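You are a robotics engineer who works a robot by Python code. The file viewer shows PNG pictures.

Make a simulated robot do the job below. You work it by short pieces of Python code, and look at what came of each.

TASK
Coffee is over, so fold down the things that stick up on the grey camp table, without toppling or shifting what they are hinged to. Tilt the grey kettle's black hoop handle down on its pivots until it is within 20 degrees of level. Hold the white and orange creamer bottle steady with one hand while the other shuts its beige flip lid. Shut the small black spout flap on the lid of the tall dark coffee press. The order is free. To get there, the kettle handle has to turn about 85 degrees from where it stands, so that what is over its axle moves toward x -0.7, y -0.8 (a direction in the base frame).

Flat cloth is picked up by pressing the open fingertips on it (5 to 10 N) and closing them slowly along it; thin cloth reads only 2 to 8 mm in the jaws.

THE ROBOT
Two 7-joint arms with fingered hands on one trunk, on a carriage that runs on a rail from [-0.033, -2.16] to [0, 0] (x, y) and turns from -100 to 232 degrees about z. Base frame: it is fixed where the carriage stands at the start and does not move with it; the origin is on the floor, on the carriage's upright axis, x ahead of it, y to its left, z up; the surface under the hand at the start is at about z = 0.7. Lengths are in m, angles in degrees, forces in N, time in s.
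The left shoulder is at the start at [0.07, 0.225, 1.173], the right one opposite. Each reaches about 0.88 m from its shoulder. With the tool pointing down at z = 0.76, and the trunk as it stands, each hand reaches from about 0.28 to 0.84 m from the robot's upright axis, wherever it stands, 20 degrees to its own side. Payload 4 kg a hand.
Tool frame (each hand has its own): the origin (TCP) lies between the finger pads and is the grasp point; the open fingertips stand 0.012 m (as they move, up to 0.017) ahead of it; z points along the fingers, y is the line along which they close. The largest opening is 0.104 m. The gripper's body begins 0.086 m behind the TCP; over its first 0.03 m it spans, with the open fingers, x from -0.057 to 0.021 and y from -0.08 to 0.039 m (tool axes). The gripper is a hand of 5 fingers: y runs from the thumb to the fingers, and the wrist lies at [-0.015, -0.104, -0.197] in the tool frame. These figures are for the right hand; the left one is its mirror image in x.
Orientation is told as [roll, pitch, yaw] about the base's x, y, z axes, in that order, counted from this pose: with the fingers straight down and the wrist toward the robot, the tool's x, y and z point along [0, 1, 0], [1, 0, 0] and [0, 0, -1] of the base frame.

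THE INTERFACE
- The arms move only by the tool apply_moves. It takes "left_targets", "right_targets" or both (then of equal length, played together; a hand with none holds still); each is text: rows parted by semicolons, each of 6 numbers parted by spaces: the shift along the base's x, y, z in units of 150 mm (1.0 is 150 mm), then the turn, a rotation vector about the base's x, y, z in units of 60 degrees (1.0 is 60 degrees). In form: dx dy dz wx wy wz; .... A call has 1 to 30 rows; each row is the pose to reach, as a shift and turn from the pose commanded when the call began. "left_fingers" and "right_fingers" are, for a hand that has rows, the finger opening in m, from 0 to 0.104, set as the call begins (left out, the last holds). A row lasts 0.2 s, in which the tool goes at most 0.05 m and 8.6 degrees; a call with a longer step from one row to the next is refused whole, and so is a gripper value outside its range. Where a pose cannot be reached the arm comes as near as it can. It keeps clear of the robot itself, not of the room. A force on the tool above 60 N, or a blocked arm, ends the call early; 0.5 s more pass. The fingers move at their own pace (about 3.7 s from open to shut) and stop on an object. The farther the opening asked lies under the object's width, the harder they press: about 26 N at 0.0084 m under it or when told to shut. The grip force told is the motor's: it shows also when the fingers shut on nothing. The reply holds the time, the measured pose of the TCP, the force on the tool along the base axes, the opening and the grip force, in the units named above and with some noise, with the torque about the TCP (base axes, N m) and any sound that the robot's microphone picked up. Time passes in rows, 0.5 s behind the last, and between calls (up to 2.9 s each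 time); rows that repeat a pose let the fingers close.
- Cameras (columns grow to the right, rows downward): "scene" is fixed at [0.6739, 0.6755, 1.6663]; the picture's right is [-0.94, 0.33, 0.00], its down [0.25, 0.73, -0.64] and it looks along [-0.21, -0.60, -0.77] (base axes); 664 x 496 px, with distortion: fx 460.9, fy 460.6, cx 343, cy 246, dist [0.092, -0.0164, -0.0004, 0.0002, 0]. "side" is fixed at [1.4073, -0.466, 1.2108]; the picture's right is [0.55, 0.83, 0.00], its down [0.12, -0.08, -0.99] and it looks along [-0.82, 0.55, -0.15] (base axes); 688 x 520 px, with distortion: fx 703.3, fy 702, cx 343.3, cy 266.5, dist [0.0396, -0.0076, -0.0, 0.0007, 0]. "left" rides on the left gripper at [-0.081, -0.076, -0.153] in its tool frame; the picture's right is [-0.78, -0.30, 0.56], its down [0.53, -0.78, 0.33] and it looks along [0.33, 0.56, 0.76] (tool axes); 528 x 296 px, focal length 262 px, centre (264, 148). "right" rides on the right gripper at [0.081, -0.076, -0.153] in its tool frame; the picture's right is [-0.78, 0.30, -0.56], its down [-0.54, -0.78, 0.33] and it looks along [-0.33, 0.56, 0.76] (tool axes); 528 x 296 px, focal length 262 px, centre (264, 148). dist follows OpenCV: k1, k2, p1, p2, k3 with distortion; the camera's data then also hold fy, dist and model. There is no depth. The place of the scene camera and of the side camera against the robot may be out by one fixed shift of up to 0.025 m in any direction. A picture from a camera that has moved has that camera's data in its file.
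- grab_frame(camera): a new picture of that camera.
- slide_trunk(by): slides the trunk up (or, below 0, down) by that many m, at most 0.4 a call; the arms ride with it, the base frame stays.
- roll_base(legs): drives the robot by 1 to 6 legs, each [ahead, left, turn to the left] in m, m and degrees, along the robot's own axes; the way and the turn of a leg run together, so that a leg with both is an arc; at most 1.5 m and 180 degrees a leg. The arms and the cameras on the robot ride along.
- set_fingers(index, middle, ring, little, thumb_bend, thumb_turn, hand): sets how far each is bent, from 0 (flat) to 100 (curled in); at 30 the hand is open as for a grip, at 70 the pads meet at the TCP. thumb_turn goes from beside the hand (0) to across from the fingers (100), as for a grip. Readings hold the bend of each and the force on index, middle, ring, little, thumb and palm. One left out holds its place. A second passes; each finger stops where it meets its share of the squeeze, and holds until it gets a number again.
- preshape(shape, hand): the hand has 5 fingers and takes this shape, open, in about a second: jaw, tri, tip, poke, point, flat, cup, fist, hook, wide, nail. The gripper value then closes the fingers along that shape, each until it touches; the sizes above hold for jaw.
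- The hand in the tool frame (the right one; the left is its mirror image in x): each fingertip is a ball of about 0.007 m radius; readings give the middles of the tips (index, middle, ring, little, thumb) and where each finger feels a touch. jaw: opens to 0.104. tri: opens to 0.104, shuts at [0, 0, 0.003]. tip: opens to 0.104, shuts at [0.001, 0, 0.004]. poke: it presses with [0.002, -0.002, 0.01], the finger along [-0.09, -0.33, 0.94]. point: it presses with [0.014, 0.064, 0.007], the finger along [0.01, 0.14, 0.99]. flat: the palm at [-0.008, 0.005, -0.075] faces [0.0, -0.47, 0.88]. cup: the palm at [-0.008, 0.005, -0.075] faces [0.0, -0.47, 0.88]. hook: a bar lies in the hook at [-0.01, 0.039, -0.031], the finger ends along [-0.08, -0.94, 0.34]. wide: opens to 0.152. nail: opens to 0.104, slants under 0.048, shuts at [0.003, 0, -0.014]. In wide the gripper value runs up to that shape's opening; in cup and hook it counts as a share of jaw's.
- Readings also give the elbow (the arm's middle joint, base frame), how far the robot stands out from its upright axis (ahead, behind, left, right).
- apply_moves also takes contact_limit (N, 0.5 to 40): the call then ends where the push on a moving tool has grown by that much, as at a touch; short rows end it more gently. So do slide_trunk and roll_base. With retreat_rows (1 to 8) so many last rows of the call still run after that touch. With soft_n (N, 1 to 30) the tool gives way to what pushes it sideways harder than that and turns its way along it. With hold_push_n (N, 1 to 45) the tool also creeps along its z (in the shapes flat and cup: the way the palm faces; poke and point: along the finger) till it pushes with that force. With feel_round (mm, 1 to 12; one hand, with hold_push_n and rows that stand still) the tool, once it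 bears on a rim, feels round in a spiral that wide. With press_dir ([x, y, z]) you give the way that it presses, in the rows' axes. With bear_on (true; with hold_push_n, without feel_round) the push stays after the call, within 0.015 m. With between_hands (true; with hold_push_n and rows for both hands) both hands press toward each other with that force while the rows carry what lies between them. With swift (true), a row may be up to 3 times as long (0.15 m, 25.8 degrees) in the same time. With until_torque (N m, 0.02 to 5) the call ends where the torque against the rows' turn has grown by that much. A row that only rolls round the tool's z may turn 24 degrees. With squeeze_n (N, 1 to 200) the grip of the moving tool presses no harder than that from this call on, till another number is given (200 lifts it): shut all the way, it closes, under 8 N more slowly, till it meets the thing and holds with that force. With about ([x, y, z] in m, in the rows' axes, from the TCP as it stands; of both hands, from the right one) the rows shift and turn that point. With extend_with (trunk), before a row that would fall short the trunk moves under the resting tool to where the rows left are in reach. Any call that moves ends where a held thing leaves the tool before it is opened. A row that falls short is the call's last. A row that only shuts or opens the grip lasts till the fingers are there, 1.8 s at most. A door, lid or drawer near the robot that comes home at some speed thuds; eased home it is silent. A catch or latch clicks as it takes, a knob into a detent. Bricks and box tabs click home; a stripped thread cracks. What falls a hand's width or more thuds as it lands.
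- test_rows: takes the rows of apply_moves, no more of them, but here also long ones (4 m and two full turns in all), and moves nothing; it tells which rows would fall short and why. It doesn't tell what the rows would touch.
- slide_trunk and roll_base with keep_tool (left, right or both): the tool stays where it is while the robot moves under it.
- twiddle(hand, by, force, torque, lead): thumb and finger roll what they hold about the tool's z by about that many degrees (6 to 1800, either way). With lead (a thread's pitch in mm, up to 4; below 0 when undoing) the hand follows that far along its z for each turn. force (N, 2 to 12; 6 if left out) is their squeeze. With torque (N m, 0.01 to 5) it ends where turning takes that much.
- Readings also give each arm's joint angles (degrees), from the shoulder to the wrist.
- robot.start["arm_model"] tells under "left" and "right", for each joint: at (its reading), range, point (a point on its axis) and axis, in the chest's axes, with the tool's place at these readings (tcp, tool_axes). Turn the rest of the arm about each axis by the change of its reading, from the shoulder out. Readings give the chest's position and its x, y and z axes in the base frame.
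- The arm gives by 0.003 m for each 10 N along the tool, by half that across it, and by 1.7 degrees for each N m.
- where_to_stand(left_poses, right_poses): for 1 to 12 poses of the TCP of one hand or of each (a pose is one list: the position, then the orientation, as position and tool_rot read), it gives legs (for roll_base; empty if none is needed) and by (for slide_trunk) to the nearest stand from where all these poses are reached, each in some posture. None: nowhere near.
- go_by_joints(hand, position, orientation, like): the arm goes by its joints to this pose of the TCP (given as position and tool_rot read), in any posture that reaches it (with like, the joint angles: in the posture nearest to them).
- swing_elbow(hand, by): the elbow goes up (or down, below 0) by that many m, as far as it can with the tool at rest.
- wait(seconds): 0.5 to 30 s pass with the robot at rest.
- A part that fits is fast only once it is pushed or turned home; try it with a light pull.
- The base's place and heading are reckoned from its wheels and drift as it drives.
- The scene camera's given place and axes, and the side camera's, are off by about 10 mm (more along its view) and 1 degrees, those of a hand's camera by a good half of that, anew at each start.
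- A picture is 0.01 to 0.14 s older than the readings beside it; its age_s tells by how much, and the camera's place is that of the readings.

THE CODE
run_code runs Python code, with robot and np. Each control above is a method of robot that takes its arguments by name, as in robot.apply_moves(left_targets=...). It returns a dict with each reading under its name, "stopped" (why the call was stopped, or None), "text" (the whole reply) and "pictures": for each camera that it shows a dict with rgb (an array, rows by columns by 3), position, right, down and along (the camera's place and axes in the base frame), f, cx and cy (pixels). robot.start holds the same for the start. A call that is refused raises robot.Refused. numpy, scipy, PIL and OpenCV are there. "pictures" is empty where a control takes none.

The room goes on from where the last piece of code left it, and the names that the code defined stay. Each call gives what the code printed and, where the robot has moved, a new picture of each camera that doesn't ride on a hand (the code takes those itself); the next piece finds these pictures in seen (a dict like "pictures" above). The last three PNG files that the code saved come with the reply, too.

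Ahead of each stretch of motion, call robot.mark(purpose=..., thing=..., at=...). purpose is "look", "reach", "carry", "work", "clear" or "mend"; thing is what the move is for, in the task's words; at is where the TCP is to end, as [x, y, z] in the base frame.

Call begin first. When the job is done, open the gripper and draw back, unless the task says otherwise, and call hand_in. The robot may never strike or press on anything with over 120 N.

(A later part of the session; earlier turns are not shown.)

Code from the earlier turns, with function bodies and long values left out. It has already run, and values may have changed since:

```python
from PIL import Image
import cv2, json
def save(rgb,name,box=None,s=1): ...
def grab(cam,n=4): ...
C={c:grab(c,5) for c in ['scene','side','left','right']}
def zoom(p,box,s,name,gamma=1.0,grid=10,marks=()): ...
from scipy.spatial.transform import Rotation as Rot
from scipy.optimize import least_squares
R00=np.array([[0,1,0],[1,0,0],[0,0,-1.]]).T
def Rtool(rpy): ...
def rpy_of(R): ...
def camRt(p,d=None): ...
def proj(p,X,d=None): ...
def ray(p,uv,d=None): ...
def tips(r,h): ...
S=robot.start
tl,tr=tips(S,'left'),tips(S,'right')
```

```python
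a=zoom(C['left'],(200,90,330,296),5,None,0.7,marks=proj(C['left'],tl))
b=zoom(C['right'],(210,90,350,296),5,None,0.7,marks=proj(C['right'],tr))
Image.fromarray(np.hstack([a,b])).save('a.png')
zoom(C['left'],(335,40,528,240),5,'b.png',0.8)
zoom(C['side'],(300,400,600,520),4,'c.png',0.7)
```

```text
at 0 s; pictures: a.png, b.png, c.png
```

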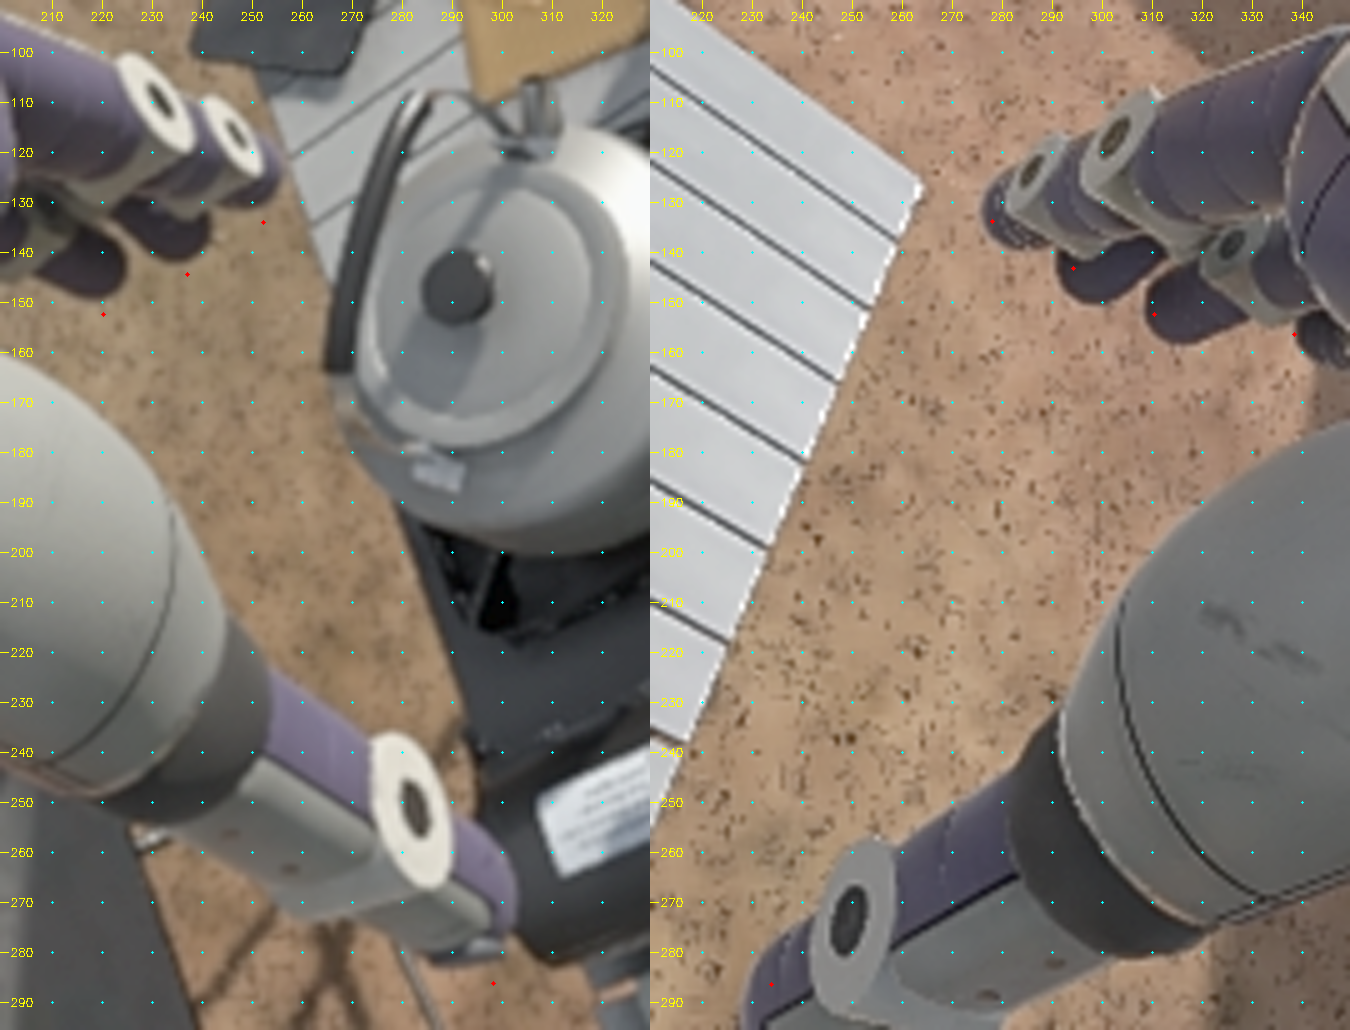

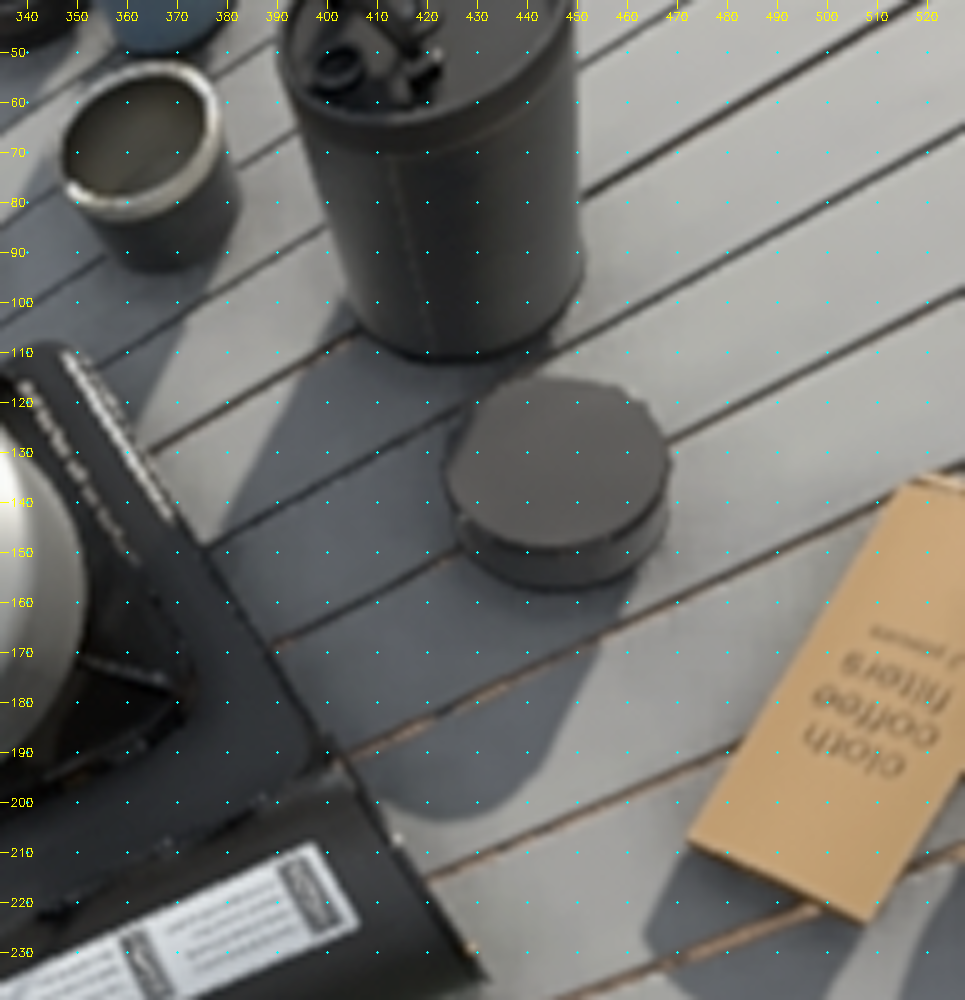

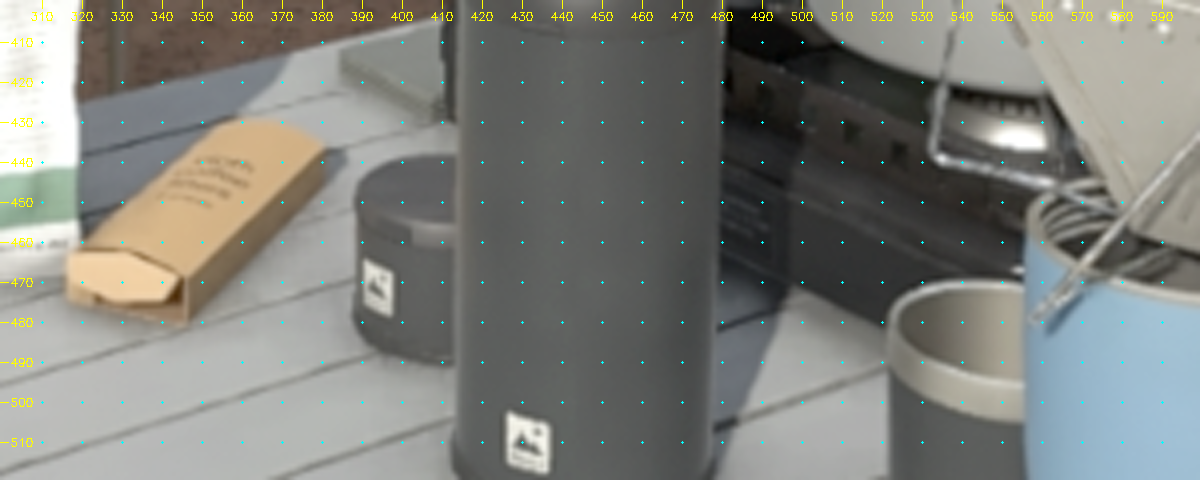

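```python
zoom(C['right'],(0,50,130,296),5,'a.png',0.8)
zoom(C['scene'],(165,320,345,490),6,'b.png',0.8)
a=zoom(C['scene'],(50,265,90,295),10,None,0.8)
b=zoom(C['right'],(245,115,285,145),10,None,0.8)
c=zoom(C['side'],(90,465,130,495),10,None,0.8)
Image.fromarray(np.hstack([a,b,c])).save('c.png')
```

```text
at 0 s; pictures: a.png, b.png, c.png
```

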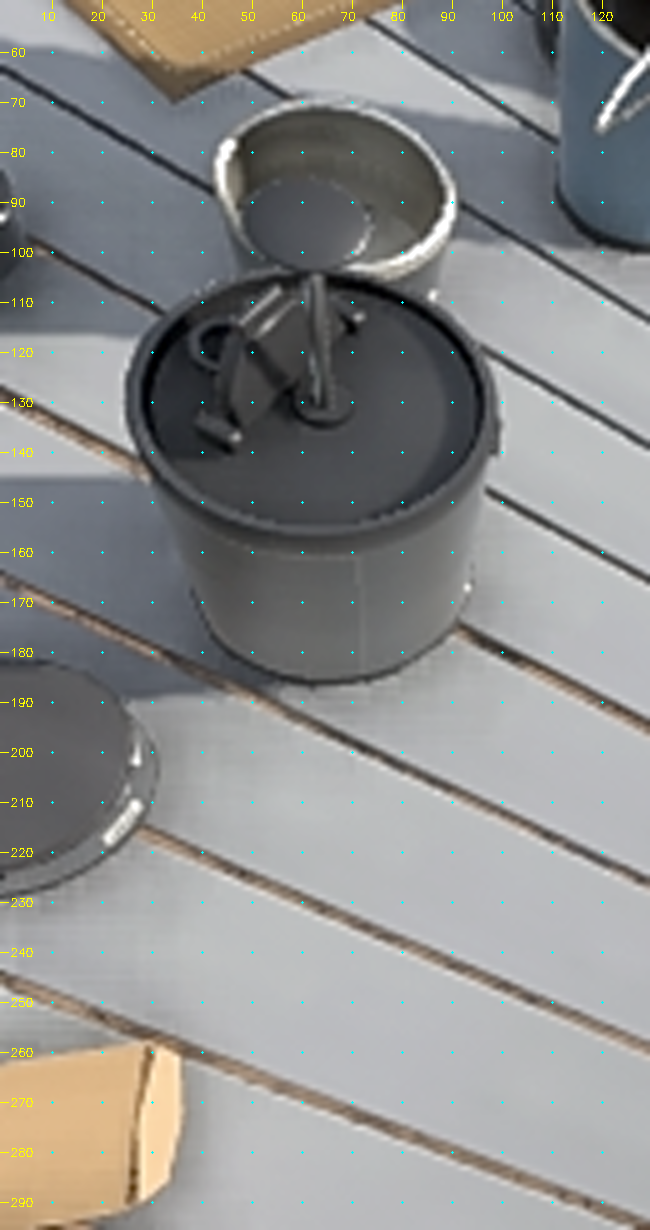

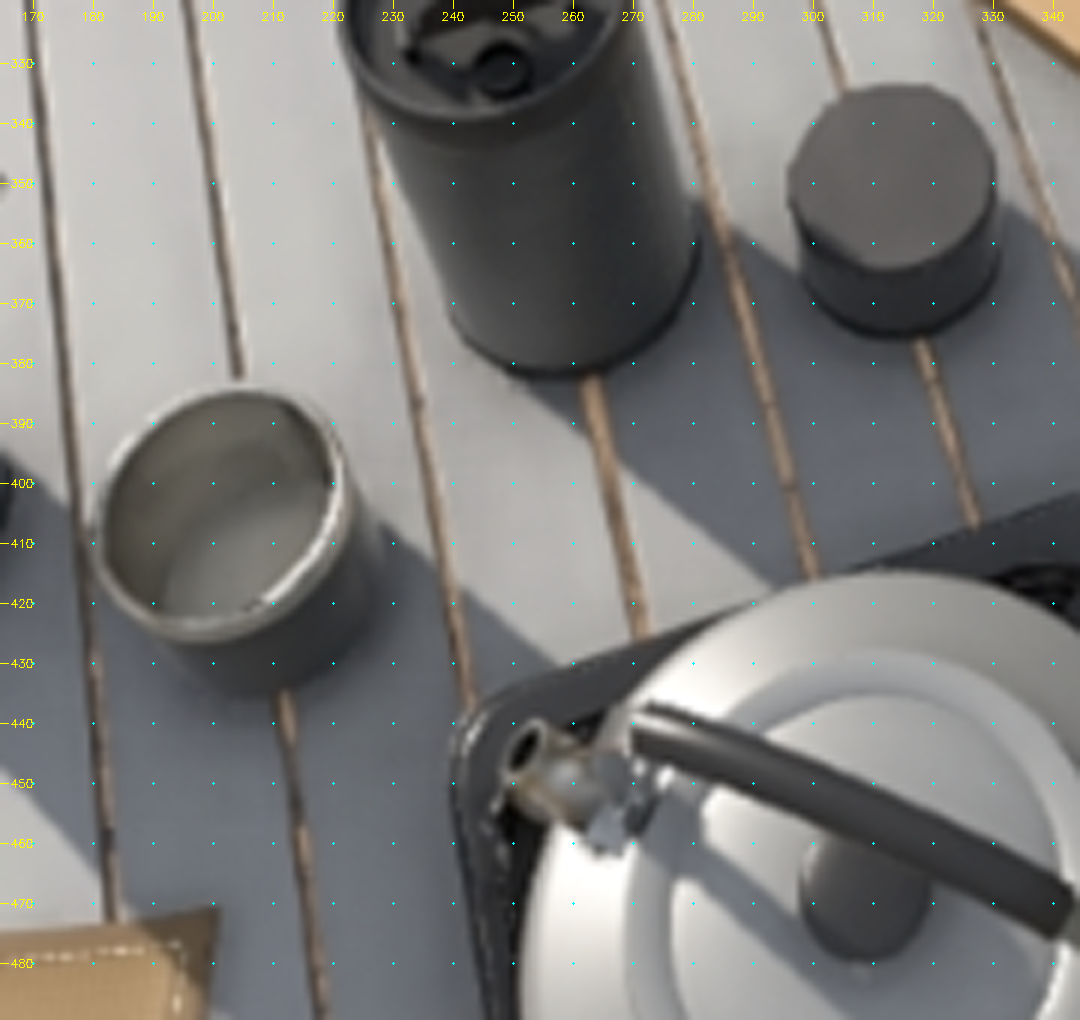

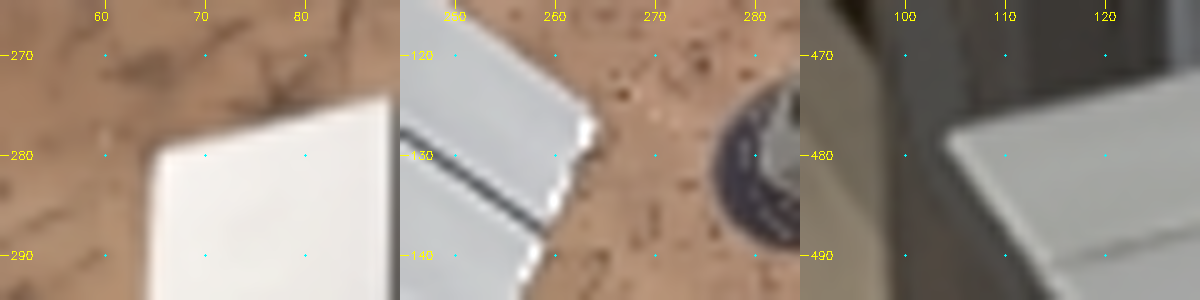

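```python
V={c:(C[c],c) for c in C}   # view name -> (picture, camera)
CAMS=['scene','side','left','right']
known=[ # view, X, uv, sigma
('side',tr[0],(319,157.5),1.5),('side',tr[1],(306,158),1.2),('side',tr[2],(293,155),1.2),('side',tr[3],(280.5,137.5),1.2),('side',tr[4],(265.5,157),1.2),
('side',tl[0],(481,179),1.2),('side',tl[1],(489,179),1.2),('side',tl[2],(496.5,177.5),1.2),('side',tl[4],(437,177),1.2),
('scene',tr[0],(198,111.8),1.2),('scene',tr[4],(270,95.8),1.2),('scene',tl[3],(403,339),2),('scene',tl[2],(394,337),2.5),
('left',tl[0],(248,123.5),1.5),('left',tl[1],(234,134),1.5),('left',tl[2],(217,141.5),1.5),('left',tl[4],(292,271.5),2.5),
('right',tr[0],(284,131.5),1.5),('right',tr[1],(299,142.5),1.5),('right',tr[2],(316,150.5),1.5),('right',tr[4],(240,288.5),2.5),
]
obs={
'knob':{'scene':(233.8,285.5),'side':(449,310),'right':(61,94.5)},
'rodbase':{'side':(446.8,390),'right':(64,130),'left':(417.3,42.5)},
'spout':{'scene':(248.2,330.7),'left':(402,52.5),'right':(44,118)},
'cup':{'scene':(201.5,404.7),'left':(362.3,66.7),'right':(66.5,87.5)},
'tin':{'scene':(313,349),'left':(446,132)},
'mat':{'scene':(201.2,470.7),'right':(34.5,70),'left':(296,110.5)},
'tabcorner':{'scene':(65,279.5),'right':(264.3,126.5)},
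'boxA':{'scene':(379,354),'left':(472.5,208),'side':(381,436)},
'boxB':{'scene':(327.5,316),'left':(515.5,137),'side':(346,468.5),'right':(29.5,258.5)},
'boxC':{'scene':(341.5,301),'side':(318,462),'right':(26,290)},
'kknob':{'scene':(308.7,468.5),'left':(291,146.7),'side':(558,344.5)},
'gripA':{'scene':(271,440.5),'left':(284,108.5),'side':(567.5,318)},
'gripB':{'scene':(342,472),'left':(267.3,164)},
'bottletop':{'scene':(364.3,186.7),'side':(218.3,322.5)},
'lidtip':{'scene':(352,184),'side':(248,292.5)},
'postA':{'scene':(231.5,324.5),'left':(400.5,36),'right':(69,111.5),'side':(465,383.5)},
'postB':{'scene':(258.3,317),'left':(419.5,51.5),'right':(43,134.7)},
'flaptip':{'side':(457,355),'right':(51.3,110.7),'left':(405,32)},
'pivA':{'scene':(271,454),'left':(302,119)},
'pivB':{'scene':(349,488),'left':(284,180)},
}
loose={'lidtip':3,'pivA':3,'pivB':3}
def tri(o,D=None):
    A=np.zeros((3,3));b=np.zeros(3)
    for v,uv in o.items():
        t,d=ray(V[v][0],uv,None if D is None else D[V[v][1]]); M=np.eye(3)-np.outer(d,d); A+=M; b+=M@t
    return np.linalg.solve(A,b)
def bundle():
    names=list(obs)
    x0=np.r_[np.zeros(24),np.concatenate([tri(obs[n]) for n in names])]
    def res(x):
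        D={c:x[6*i:6*i+6] for i,c in enumerate(CAMS)}; out=[]
        for c in CAMS:
            sg=np.r_[[.012]*3,[.012]*3] if c in('scene','side') else np.r_[[.004]*3,[.007]*3]
            out+=list(D[c]/sg)
        for v,X,uv,s in known: out+=list((proj(V[v][0],X,D[V[v][1]])[0]-uv)/s)
        for i,n in enumerate(names):
            for v,uv in obs[n].items(): out+=list((proj(V[v][0],x[24+3*i:27+3*i],D[V[v][1]])[0]-uv)/loose.get(n,.7))
        return np.array(out)
    s=least_squares(res,x0,loss='soft_l1',f_scale=1.5,x_scale=0.01)
    D={c:s.x[6*i:6*i+6] for i,c in enumerate(CAMS)}
    cov=np.linalg.inv(s.jac.T@s.jac); sd=np.sqrt(np.diag(cov))
    X={n:s.x[24+3*i:27+3*i] for i,n in enumerate(names)}
    for c in CAMS: print(c,D[c][:3],np.degrees(D[c][3:]))
    for i,n in enumerate(names): print(n,X[n],'sd',sd[24+3*i:27+3*i],{v:(proj(V[v][0],X[n],D[V[v][1]])[0]-uv).round(1).tolist() for v,uv in obs[n].items()})
    print([(v,(proj(V[v][0],Xk,D[V[v][1]])[0]-uv).round(1).tolist()) for v,Xk,uv,s_ in known])
    return D,X
D,X=bundle()
```

```text
scene [ 0.0035 -0.0037  0.0253] [-0.4735 -0.3285  0.3354]
side [-0.0087  0.0051  0.0006] [-0.2803  0.4515  0.0382]
left [ 0.0018  0.0073 -0.0027] [-0.4775  0.3765  0.1002]
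right [-0.0025  0.0004  0.0034] [-0.0925 -0.3704  0.7018]
knob [0.6984 0.18   1.0005] sd [0.0014 0.0012 0.0014] {'scene': [0.1, 0.4], 'side': [-0.2, -0.1], 'right': [0.1, -0.1]}
rodbase [0.6992 0.1801 0.8869] sd [0.0019 0.0015 0.002 ] {'side': [0.6, -0.6], 'right': [0.7, 0.1], 'left': [0.4, 1.2]}
spout [0.6978 0.2088 0.8946] sd [0.0018 0.0014 0.0022] {'scene': [-0.0, 0.1], 'left': [-0.1, -0.2], 'right': [-0.1, 0.2]}
cup [0.8163 0.2596 0.7733] sd [0.0026 0.0021 0.0037] {'scene': [0.1, -0.6], 'left': [-1.6, 1.1], 'right': [0.6, 0.0]}
tin [0.5838 0.2115 0.7501] sd [0.0024 0.0022 0.0046] {'scene': [-0.0, -0.0], 'left': [-0.0, 0.0]}
mat [0.8459 0.3523 0.7013] sd [0.003  0.0025 0.0044] {'scene': [-0.1, 0.6], 'right': [-0.7, 0.1], 'left': [36.6, -13.9]}
tabcorner [ 1.0959 -0.2011  0.6978] sd [0.0057 0.006  0.0079] {'scene': [0.1, 0.1], 'right': [0.2, -0.1]}
boxA [0.4485 0.2551 0.7166] sd [0.0025 0.0018 0.0028] {'scene': [0.2, 0.5], 'left': [0.2, -0.3], 'side': [-0.1, -0.1]}
boxB [0.5255 0.1265 0.7174] sd [0.0023 0.0018 0.0027] {'scene': [-0.2, -0.2], 'left': [-0.1, -0.1], 'side': [-0.3, 0.1], 'right': [-0.3, -0.1]}
boxC [0.4828 0.1006 0.7192] sd [0.0025 0.0018 0.0029] {'scene': [-0.4, 0.1], 'side': [-0.3, -0.0], 'right': [-0.2, -0.1]}
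kknob [0.6575 0.4657 0.8992] sd [0.0018 0.0019 0.002 ] {'scene': [0.1, -1.1], 'left': [-0.6, 0.4], 'side': [0.7, 0.4]}
gripA [0.6996 0.4292 0.9575] sd [0.0017 0.0016 0.0018] {'scene': [-0.4, 0.1], 'left': [-0.6, 0.2], 'side': [-0.7, 0.1]}
gripB [0.6173 0.5007 0.9568] sd [0.0018 0.0017 0.0026] {'scene': [-0.4, -0.2], 'left': [-0.1, 0.6]}
bottletop [ 0.3839 -0.0228  0.948 ] sd [0.0023 0.0018 0.0023] {'scene': [0.0, -0.1], 'side': [0.0, 0.0]}
lidtip [0.4247 0.0106 0.9994] sd [0.0059 0.0048 0.0046] {'scene': [0.1, -0.4], 'side': [0.2, 0.2]}
postA [0.7235 0.1905 0.9001] sd [0.0018 0.0015 0.0018] {'scene': [0.1, 0.7], 'left': [2.2, -0.8], 'right': [-0.4, -0.1], 'side': [0.5, 0.0]}
postB [0.6735 0.192  0.9022] sd [0.0017 0.0014 0.0022] {'scene': [0.4, 0.1], 'left': [-0.1, -0.1], 'right': [0.1, -0.0]}
flaptip [0.6991 0.1965 0.934 ] sd [0.0017 0.0013 0.0017] {'side': [-0.1, -0.1], 'right': [0.1, -0.2], 'left': [-0.0, 0.2]}
pivA [0.7077 0.4233 0.8841] sd [0.0047 0.0043 0.0105] {'scene': [-0.5, -0.4], 'left': [-0.2, 0.9]}
pivB [0.6091 0.5088 0.8882] sd [0.0041 0.0038 0.0099] {'scene': [0.2, 0.1], 'left': [0.1, -0.3]}
[('side', [-2.4, 0.6]), ('side', [-0.9, -0.1]), ('side', [0.1, -0.3]), ('side', [0.4, 0.8]), ('side', [0.9, 0.3]), ('side', [0.4, -0.1]), ('side', [0.0, -0.0]), ('side', [-0.4, -0.7]), ('side', [0.8, 0.0]), ('scene', [0.5, -0.4]), ('scene', [-0.7, -0.7]), ('scene', [2.5, 1.0]), ('scene', [1.4, -0.1]), ('left', [0.5, -0.2]), ('left', [-0.6, -0.1]), ('left', [-0.1, 0.5]), ('left', [1.0, -2.7]), ('right', [-1.2, 0.9]), ('right', [0.1, -0.7]), ('right', [-0.3, 0.4]), ('right', [1.0, -0.1])]
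at 0 s; pictures: none, as the robot has not moved
```

```python
obs['mat']['left']=(332.8,95.8)
import io,contextlib
with contextlib.redirect_stdout(io.StringIO()): D,X=bundle()
for n in ['knob','spout','flaptip','postA','postB','bottletop','kknob','gripA','gripB','pivA','pivB']: print(n,X[n])
def pj(v,P): return proj(V[v][0],P,D[V[v][1]])
def onz(v,uv,z):
    t,d=ray(V[v][0],uv,D[V[v][1]]); return t+d*(z-t[2])/d[2]
def onplane(v,uv,p0,n):
    t,d=ray(V[v][0],uv,D[V[v][1]]); return t+d*np.dot(np.array(p0)-t,n)/np.dot(d,n)
bt=X['bottletop']
n=bt-camRt(C['side'],D['side'])[1]; n[2]=0; n/=np.linalg.norm(n)
for uv in [(201.7,324),(233.5,323),(201,347),(235.5,346),(196,370),(243,370),(191.2,395),(248.5,395),(192.5,430),(248,430),(193,465),(249.3,465),(249,292),(236,324)]:
    P=onplane('side',uv,bt,n); print(uv,P,np.linalg.norm((P-bt)[:2]).round(4))
print('bag',[onz('side',uv,0.70) for uv in [(284.5,471.5),(319,468),(275.5,455)]],[onz('scene',uv,0.70) for uv in [(352,308.5),(378,308)]])
print('bagtop',tri({'side':(299,331),'scene':(350,235)},D),tri({'side':(291,321),'scene':(386,234)},D))
print('table',onz('side',(104,478),0.7),onz('scene',(65,279.5),0.7),onz('scene',(442,378),0.7),onz('scene',(516,495),.7))
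def circ(c,r,nrm=(0,0,1),N=48):
    nrm=np.array(nrm,float);nrm/=np.linalg.norm(nrm); a=np.cross(nrm,[1,0.1,0.2]);a/=np.linalg.norm(a);b=np.cross(nrm,a)
    th=np.linspace(0,2*np.pi,N,endpoint=False); return np.array(c)+r*(np.outer(np.cos(th),a)+np.outer(np.sin(th),b))
# lid disc fit by outline
out={'scene':[(346.7,186.5),(348,184),(351,182.3),(355,182.2),(360,184),(364,186.3),(367.5,189.5),(369.6,193.5),(368,196.7),(364,197.7),(359,196.7),(354,194),(350,191.3),(347.5,188.7)],
'side':[(249.7,292.5),(246,292.2),(242,296),(237.5,303),(234,310),(232,317),(232.7,322.5),(236.5,324.5),(240,321),(244,314),(247,307),(249.2,299)]}
def lidpts(x):
    c=x[:3];az,ang,r,th=x[3:]
    u=np.array([np.cos(az),np.sin(az),0]) # from centre toward hinge
    nrm=np.cos(ang)*np.array([0,0,1])+np.sin(ang)*u
    return np.r_[circ(c+nrm*th/2,r,nrm),circ(c-nrm*th/2,r,nrm)]
def resl(x):
    o=[]
    for v in out:
        h=cv2.convexHull(pj(v,lidpts(x)).astype(np.float32)*100)
        o+=[cv2.pointPolygonTest(h,(p[0]*100.,p[1]*100.),True)/100 for p in out[v]]
    return np.array(o)
s=least_squares(resl,[0.41,0.0,0.975,0.8,2.0,0.027,0.006],diff_step=1e-3,x_scale=[.01,.01,.01,.2,.2,.01,.01],jac=lambda x:np.array([(resl(x+e)-resl(x-e))/(2*e.sum()) for e in np.diag([1e-4]*3+[3e-3]*2+[1e-4]*2)]).T)
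print(s.x,np.degrees(s.x[3:5]),s.fun.round(1)); lidx=s.x
m=np.r_[lidpts(s.x),circ(bt,0.026),circ(bt-[0,0,.04],0.0275)]
a=zoom(C['scene'],(335,170,385,215),14,None,marks=pj('scene',m)); b=zoom(C['side'],(195,285,255,355),9,None,marks=pj('side',m))
Image.fromarray(np.hstack([a,b])).save('a.png')
```

```text
knob [0.6984 0.1802 1.0002]
spout [0.6979 0.2091 0.894 ]
flaptip [0.6993 0.1967 0.9335]
postA [0.7236 0.1907 0.8996]
postB [0.6736 0.1922 0.9017]
bottletop [ 0.3834 -0.023   0.9476]
kknob [0.6573 0.4663 0.8987]
gripA [0.6995 0.4297 0.9571]
gripB [0.6171 0.5013 0.9564]
pivA [0.7076 0.4239 0.8838]
pivB [0.6088 0.5094 0.8876]
(201.7, 324) [ 0.3728 -0.0469  0.9464] 0.0261
(233.5, 323) [ 0.393  -0.0012  0.9458] 0.0238
(201, 347) [ 0.372  -0.0489  0.9088] 0.0282
(235.5, 346) [0.3939 0.0009 0.9077] 0.0262
(196, 370) [ 0.3684 -0.057   0.8713] 0.0371
(243, 370) [0.3984 0.0111 0.8671] 0.0373
(191.2, 395) [ 0.3649 -0.0649  0.8302] 0.0458
(248.5, 395) [0.4017 0.0185 0.8244] 0.0454
(192.5, 430) [ 0.365  -0.0646  0.7712] 0.0454
(248, 430) [0.4009 0.0168 0.7647] 0.0435
(193, 465) [ 0.3647 -0.0654  0.7116] 0.0463
(249.3, 465) [0.4013 0.0177 0.704 ] 0.0446
(249, 292) [0.4033 0.0222 0.9956] 0.0494
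(236, 324) [0.3946 0.0023 0.944 ] 0.0278
bag [array([0.4481, 0.058 , 0.7   ]), array([0.4686, 0.1117, 0.7   ]), array([0.3827, 0.077 , 0.7   ])] [array([0.4611, 0.1176, 0.7   ]), array([0.4021, 0.1369, 0.7   ])]
bagtop [0.4549 0.0846 0.9329] [0.3858 0.1085 0.9336]
table [ 0.3048 -0.1911  0.7   ] [ 1.0952 -0.1996  0.7   ] [0.3387 0.3417 0.7   ] [0.3151 0.5776 0.7   ]
[0.4086 0.0053 0.9721 0.7722 1.9184 0.0264 0.0042] [ 44.2462 109.9177] [ 0.2  0.9  0.6 -0.1 -0.   0.1  0.4  0.5  0.3 -0.3 -0.5 -0.1 -0.1 -0.1 -1.1 -0.1  0.3  0.  -0.5 -0.5  0.  -0.4  0.   0.3  0.3  0.4]
at 0 s; pictures: a.png
```

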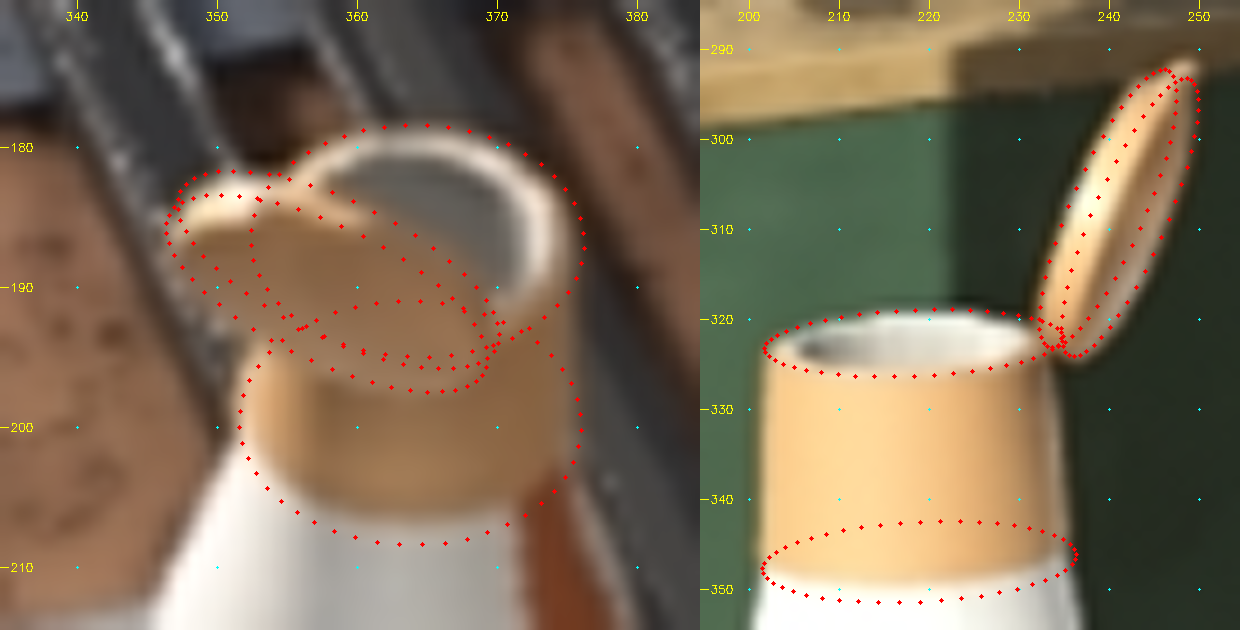

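```python
ax=X['gripA']-X['gripB']; ax[2]=0; ax/=np.linalg.norm(ax); kc=(X['gripA']+X['gripB'])/2
kd=np.array([ax[1],-ax[0],0]); print(ax,kd,kc)
for uv in [(284,108.5),(279,117),(275,126),(272.5,135),(270,145),(268.3,155),(267.3,164),(268,170),(271,176),(277,179),(284,179.5),(290,108),(296,111),(301,117),(303,120)]:
    P=onplane('left',uv,kc,kd); print(uv,round((P-kc)@ax,4),round(P[2],4))
for uv in [(556,299.7),(552,339.5),(552,343)]:
    for s_ in (0,-0.065):
        print(uv,s_,onplane('side',uv,kc+ax*s_,ax))
for uv in [(502,375),(502,395),(506,364),(515,357),(521,355)]:
    P=onplane('side',uv,kc,ax); print('body',uv,round((P-kc)@kd,4),round(P[2],4))
print([round((onplane('side',uv,X['gripA'],ax)-kc)@kd,4) for uv in [(563.3,318),(571.5,318),(564.7,345),(571.5,345)]])
# press rim fit
rim={'scene':[(222,322),(227,308.5),(237,300.8),(248,298.3),(260,301),(268,311),(268.5,320),(262,332),(252,337.5),(241,339),(230,336),(224,330)],
'left':[(390.7,50),(394,39),(403,29),(415,22.5),(427,20.5),(439,22.5),(446.5,29),(447.5,40),(443,50),(433,58.5),(421,63),(410,64),(399,62),(393,57)],
'right':[(27,127),(32,115),(45,106.5),(62,103.5),(78,106.5),(91,115),(97,128),(94,143),(82,152.5),(63,156),(44,152),(31,141)]}
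def rr(x):
    return np.concatenate([[np.linalg.norm((onz(v,uv,x[2])-x[:3])[:2])-x[3] for uv in rim[v]] for v in rim])
s=least_squares(rr,[.7,.18,.9,.045]); print('rim',s.x,np.abs(s.fun).max())
for uv in [(453,353.7),(461,356),(463.5,372),(463,385),(452,360),(449,360),(445,370),(443,379)]:
    print(uv,[onplane('side',uv,[0,y,0],[0,1,0]) for y in (.193,.196)])
for uv in [(47.5,114.5),(55,107),(50.5,117.5),(59,109.5),(48,118),(45.5,132),(48,134.5),(67,113)]:
    print(uv,[onplane('right',uv,[0,y,0],[0,1,0]) for y in (.190,.193,.196)])
```

```text
[ 0.7549 -0.6558  0.    ] [-0.6558 -0.7549  0.    ] [0.6583 0.4655 0.9568]
(284, 108.5) 0.0555 0.9557
(279, 117) 0.0349 0.963
(275, 126) 0.0154 0.9668
(272.5, 135) -0.0019 0.9662
(270, 145) -0.0206 0.9648
(268.3, 155) -0.0383 0.9612
(267.3, 164) -0.0539 0.9565
(268, 170) -0.0632 0.9493
(271, 176) -0.0709 0.9351
(277, 179) -0.0714 0.9134
(284, 179.5) -0.0665 0.8892
(290, 108) 0.0653 0.9376
(296, 111) 0.0697 0.9149
(301, 117) 0.0673 0.8911
(303, 120) 0.0653 0.8804
(556, 299.7) 0 [0.6531 0.4596 0.9757]
(556, 299.7) -0.065 [0.6117 0.511  0.963 ]
(552, 339.5) 0 [0.6508 0.4569 0.9079]
(552, 339.5) -0.065 [0.6093 0.5082 0.8915]
(552, 343) 0 [0.651  0.4571 0.9019]
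(552, 343) -0.065 [0.6094 0.5084 0.8851]
body (502, 375) 0.0907 0.8433
body (502, 395) 0.0897 0.808
body (506, 364) 0.0847 0.8628
body (515, 357) 0.0703 0.8755
body (521, 355) 0.0606 0.8794
[np.float64(0.0053), np.float64(-0.0072), np.float64(0.0012), np.float64(-0.0091)]
rim [0.6976 0.1801 0.8921 0.0435] 0.001537031452378372
(453, 353.7) [array([0.6952, 0.193 , 0.935 ]), array([0.692 , 0.196 , 0.9338])]
(461, 356) [array([0.7113, 0.193 , 0.9355]), array([0.7082, 0.196 , 0.9343])]
(463.5, 372) [array([0.717, 0.193, 0.914]), array([0.7139, 0.196 , 0.9126])]
(463, 385) [array([0.7166, 0.193 , 0.8952]), array([0.7135, 0.196 , 0.8938])]
(452, 360) [array([0.6935, 0.193 , 0.9254]), array([0.6903, 0.196 , 0.9242])]
(449, 360) [array([0.6874, 0.193 , 0.9239]), array([0.6841, 0.196 , 0.9227])]
(445, 370) [array([0.6795, 0.193 , 0.9073]), array([0.6763, 0.196 , 0.9059])]
(443, 379) [array([0.6757, 0.193 , 0.8929]), array([0.6725, 0.196 , 0.8915])]
(47.5, 114.5) [array([0.6848, 0.19  , 0.9532]), array([0.688, 0.193, 0.944]), array([0.6912, 0.196 , 0.9348])]
(55, 107) [array([0.6984, 0.19  , 0.9541]), array([0.7019, 0.193 , 0.9449]), array([0.7054, 0.196 , 0.9357])]
(50.5, 117.5) [array([0.6885, 0.19  , 0.9376]), array([0.6918, 0.193 , 0.928 ]), array([0.6951, 0.196 , 0.9184])]
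(59, 109.5) [array([0.7046, 0.19  , 0.9369]), array([0.7083, 0.193 , 0.9273]), array([0.712 , 0.196 , 0.9177])]
(48, 118) [array([0.6845, 0.19  , 0.9428]), array([0.6877, 0.193 , 0.9333]), array([0.6909, 0.196 , 0.9239])]
(45.5, 132) [array([0.6761, 0.19  , 0.9099]), array([0.6791, 0.193 , 0.8998]), array([0.6821, 0.196 , 0.8896])]
(48, 134.5) [array([0.6792, 0.19  , 0.8943]), array([0.6823, 0.193 , 0.8838]), array([0.6853, 0.196 , 0.8732])]
(67, 113) [array([0.7193, 0.19  , 0.9019]), array([0.7233, 0.193 , 0.8915]), array([0.7273, 0.196 , 0.8812])]
at 0 s; pictures: none, as the robot has not moved
```

```python
robot.mark(purpose='reach',thing="the grey kettle's black hoop handle",at=[0.62,0.455,0.965])
last=robot.preshape(shape='point',hand='left')
print(last['text'])
def rows_txt(p0,R0,poses):
    return '; '.join(' '.join('%.5f'%v for v in np.r_[(np.array(p)-p0)/.15,Rot.from_matrix(R@R0.T).as_rotvec(degrees=True)/60]) for p,R in poses)
def cur(h,r=None):
    r=r or last
    return np.array(r[h+'_position']),Rtool(r[h+'_tool_rot'])
C1={c:grab(c,3) for c in ['scene','side','left']}
tl1=tips(last,'left')
a=zoom(C1['side'],(400,80,520,200),6,None,0.8,marks=proj(C1['side'],tl1,D['side']))
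b=zoom(C1['scene'],(360,230,480,350),6,None,0.8,marks=proj(C1['scene'],tl1,D['scene']))
Image.fromarray(np.hstack([a,b])).save('a.png')
zoom(C1['left'],(0,0,528,296),2,'b.png',0.8,grid=0,marks=proj(C1['left'],tl1,D['left']))
```

```text
time: 1.6
left_position: [0.4695, 0.4123, 1.1757]
left_tool_rot: [0.0, 0.0, 0.1]
left_contact_force: [-0.9, 0.6, -0.4]
left_moment: [-0.01, -0.02, -0.01]
left_grip_width: 0.0
left_gripper_force: 0.0
left_shape: point
left_bend: [27.0, 97.0, 98.0, 97.0, 100.0, 63.0]
left_finger forces: [0.0, 0.0, 0.0, 0.0, 0.1, 0.1]
left_fingertips: [[-0.0144, 0.064, -0.0012], [0.009, -0.0083, -0.052], [0.0247, -0.0104, -0.0599], [0.0375, -0.0106, -0.0615], [-0.0178, 0.0329, -0.0272]]
left_joint angles: [62.0, 70.0, -15.4, 110.4, 76.3, -106.1, 25.5]
left_elbow: [0.1839, 0.5431, 1.1329]
right_position: [0.6185, -0.0246, 1.2109]
right_tool_rot: [-0.1, -0.1, 0.0]
right_contact_force: [0.6, -0.1, 0.3]
right_moment: [-0.03, 0.01, -0.01]
right_grip_width: 0.1036
right_gripper_force: 0.0
right_shape: jaw
right_bend: [30.0, 30.0, 30.0, 30.0, 30.0, 97.0]
right_finger forces: [0.0, 0.1, 0.0, 0.0, 0.0, 0.1]
right_fingertips: [[0.0055, 0.0573, 0.0038], [-0.0118, 0.0592, 0.0036], [-0.0278, 0.0585, -0.0001], [-0.0429, 0.0568, -0.0187], [-0.0004, -0.0594, 0.0024]]
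right_joint angles: [109.1, 16.7, -76.6, 78.5, -108.4, 94.2, -120.9]
right_elbow: [0.382, -0.3018, 1.2866]
trunk travel left (down, up): [-0.668, 0.272]
robot x, y, heading: [0.0041, 0.0002, 0.2]
stands out: [0.696, 0.228, 0.618, 2.382]
chest position: [0.0002, 0.0002, 1.1735]
chest axes: [[1.0, 0.0, 0.0001], [0.0, 1.0, 0.0], [-0.0001, 0.0, 1.0]]
at 2 s; pictures: scene, side, a.png, b.png
```

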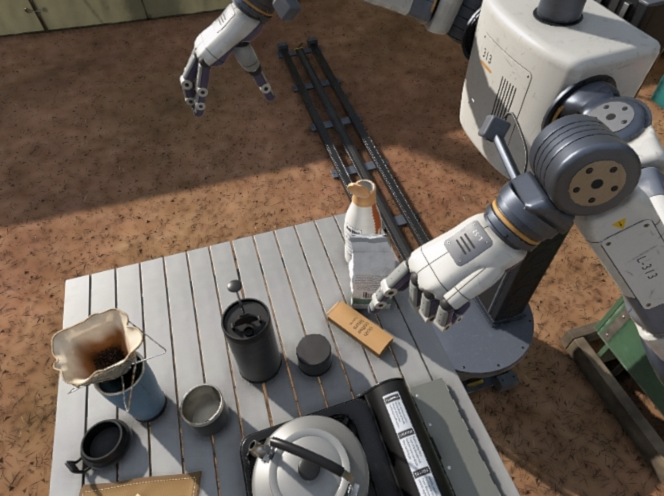

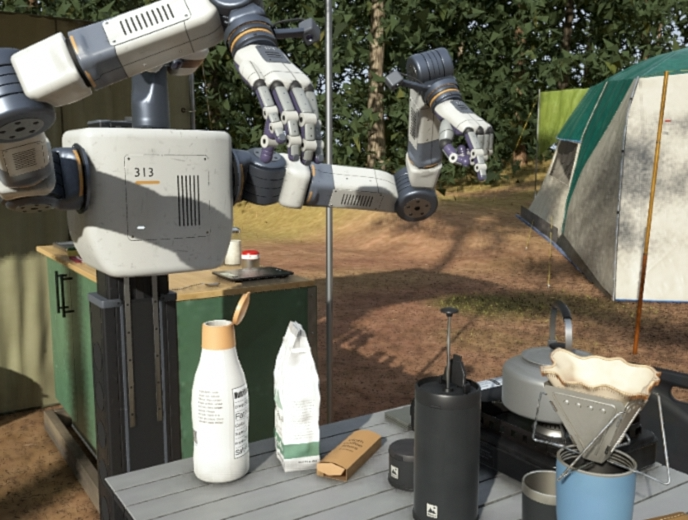

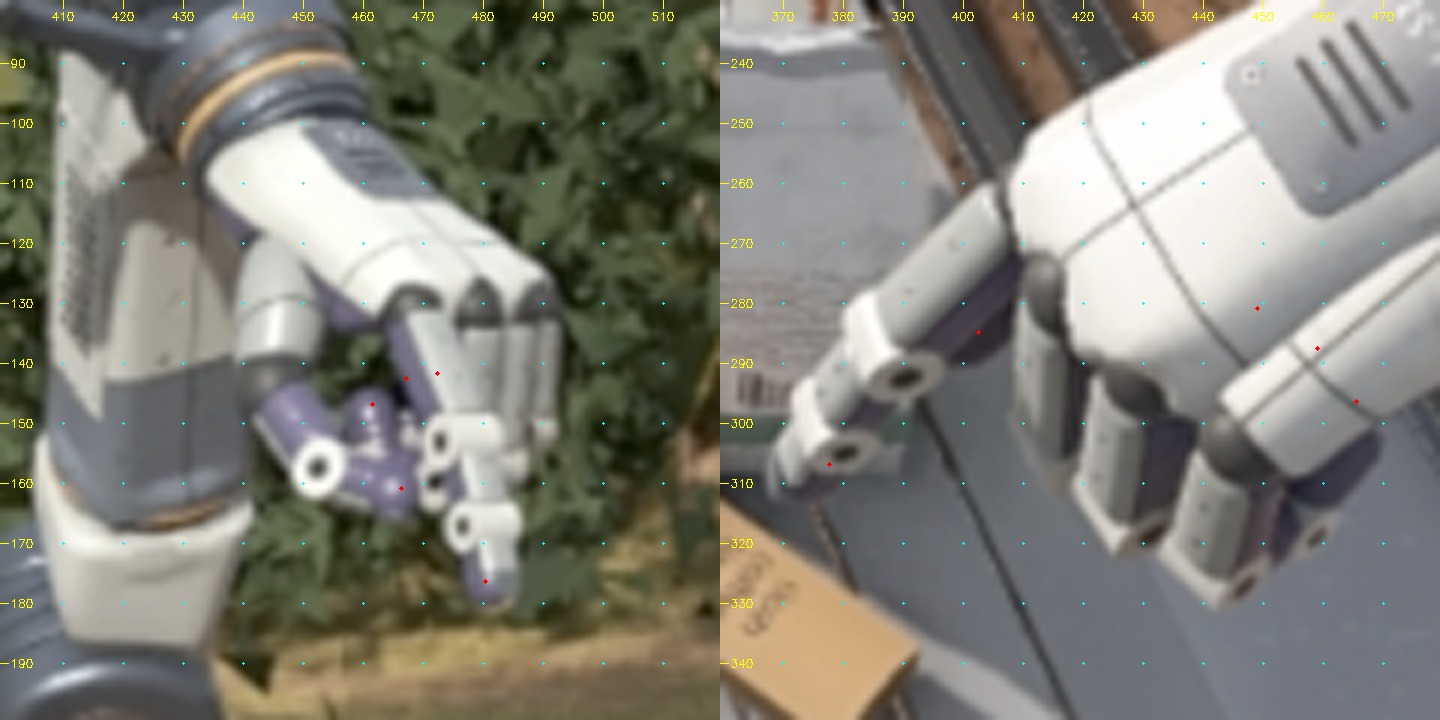

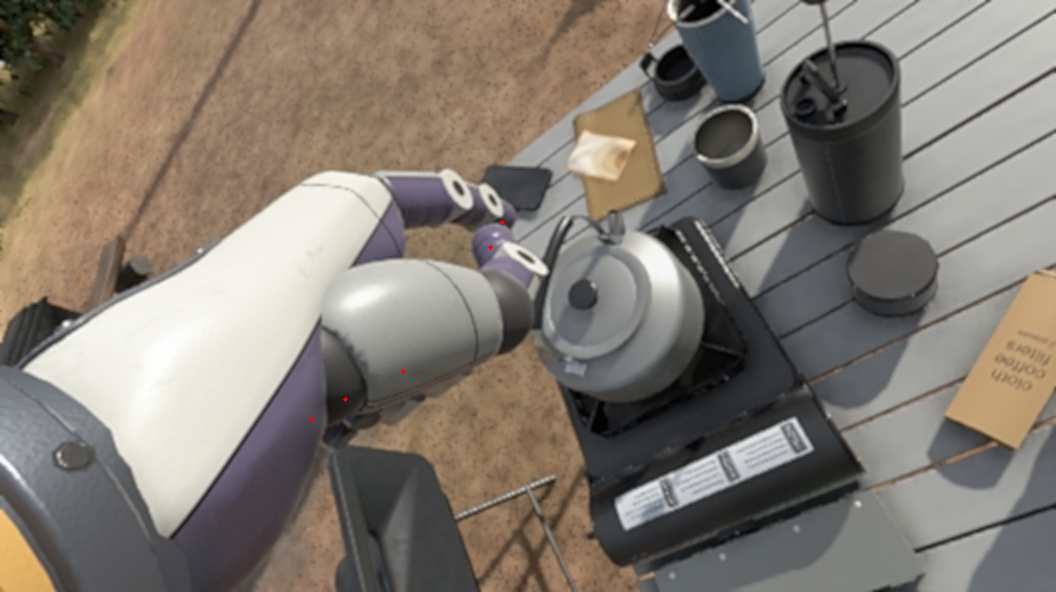

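```python
TIP=np.array(last['left_fingertips'][0])
def Rt(yaw,tilt=0,roll=0): return Rtool([roll,-tilt,yaw])
print(Rt(0,15)[:,2])
def tp(F,R): return (np.array(F)-R@TIP,R)
p0,R0_=cur('left')
piv=np.r_[kc[:2],0.884]
Rk=Rt(30,10)
seq=[tp(piv-kd*0.025+[0,0,.12],Rk),tp(piv-kd*0.025+[0,0,.08],Rk),tp(piv+kd*0.084+[0,0,.018],Rk),
     tp([0.62,0.3,0.98],Rt(10,10)),tp([0.675,0.172,0.92],Rt(-10,12)),tp([0.698,0.215,0.905],Rt(-10,12)),tp([0.6,0.2,1.02],Rt(-30,10))]
for yaw in (-45,-70,-90):
    s2=seq+[tp([0.44,0.035,0.985],Rt(yaw,10)),tp([0.375,-0.032,0.96],Rt(yaw,10))]
    print(yaw,robot.test_rows(left_targets=rows_txt(p0,R0_,s2))['text'])
def Rside(az,pitch=0):
    a=np.radians(az);p=np.radians(pitch)
    z=np.array([np.cos(a)*np.cos(p),np.sin(a)*np.cos(p),-np.sin(p)]); y=np.array([np.sin(a),-np.cos(a),0]); return np.c_[np.cross(y,z),y,z]
pr,Rr=cur('right')
for az in (75,90,105,120):
    R=Rside(az,10); G=np.array([0.383,-0.023,0.81])
    print(az,rpy_of(R),np.linalg.norm(Rot.from_matrix(R@Rr.T).as_rotvec(degrees=True)),robot.test_rows(right_targets=rows_txt(pr,Rr,[(G-R[:,2]*0.1,R),(G,R)]))['text'])
```

```text
[ 0.2588  0.     -0.9659]
-45 left hand would fall short: row 9 (row 9: joint 4 at its end (1 is at the shoulder); short by 0.081 m and 0.0 degrees; the last pose is in reach with the trunk moved by 0.1 m; with extend_with the robot looks for a place from which the rows are in reach)
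left fingertips at the last pose, as now bent (base frame): [[0.376, -0.032, 0.961], [0.335, 0.041, 0.998], [0.344, 0.055, 1.006], [0.352, 0.064, 1.007], [0.348, -0.009, 0.981]]
-70 every row is in reach
left fingertips at the last pose, as now bent (base frame): [[0.375, -0.032, 0.961], [0.37, 0.051, 0.998], [0.383, 0.06, 1.006], [0.394, 0.065, 1.007], [0.359, 0.0, 0.981]]
-90 every row is in reach
left fingertips at the last pose, as now bent (base frame): [[0.375, -0.033, 0.961], [0.398, 0.048, 0.998], [0.414, 0.051, 1.006], [0.426, 0.053, 1.007], [0.371, 0.003, 0.981]]
75 [ 80.   0. -15.] 81.24645865042493 every row is in reach
right fingertips at the last pose, as now bent (base frame): [[0.441, -0.034, 0.816], [0.442, -0.036, 0.799], [0.44, -0.043, 0.783], [0.432, -0.063, 0.771], [0.328, -0.006, 0.81]]
90 [80.  0.  0.] 80.10005190798128 every row is in reach
right fingertips at the last pose, as now bent (base frame): [[0.442, -0.019, 0.816], [0.443, -0.021, 0.799], [0.443, -0.027, 0.783], [0.441, -0.049, 0.771], [0.325, -0.021, 0.81]]
105 [80.  0. 15.] 81.27225473011134 every row is in reach
right fingertips at the last pose, as now bent (base frame): [[0.439, -0.004, 0.816], [0.44, -0.005, 0.799], [0.442, -0.012, 0.783], [0.446, -0.033, 0.771], [0.327, -0.036, 0.81]]
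120 [80.  0. 30.] 84.66412029431622 right hand would fall short: row 1, 2 (row 1: joint 7 at its end (1 is at the shoulder); short by 0.04 m and 8.0 degrees; another posture of the arm reaches the last pose; with extend_with the robot looks for a place from which the rows are in reach)
right fingertips at the last pose, as now bent (base frame): [[0.432, 0.01, 0.816], [0.434, 0.009, 0.799], [0.437, 0.003, 0.783], [0.446, -0.017, 0.771], [0.332, -0.051, 0.81]]
at 2 s; pictures: scene, side
```

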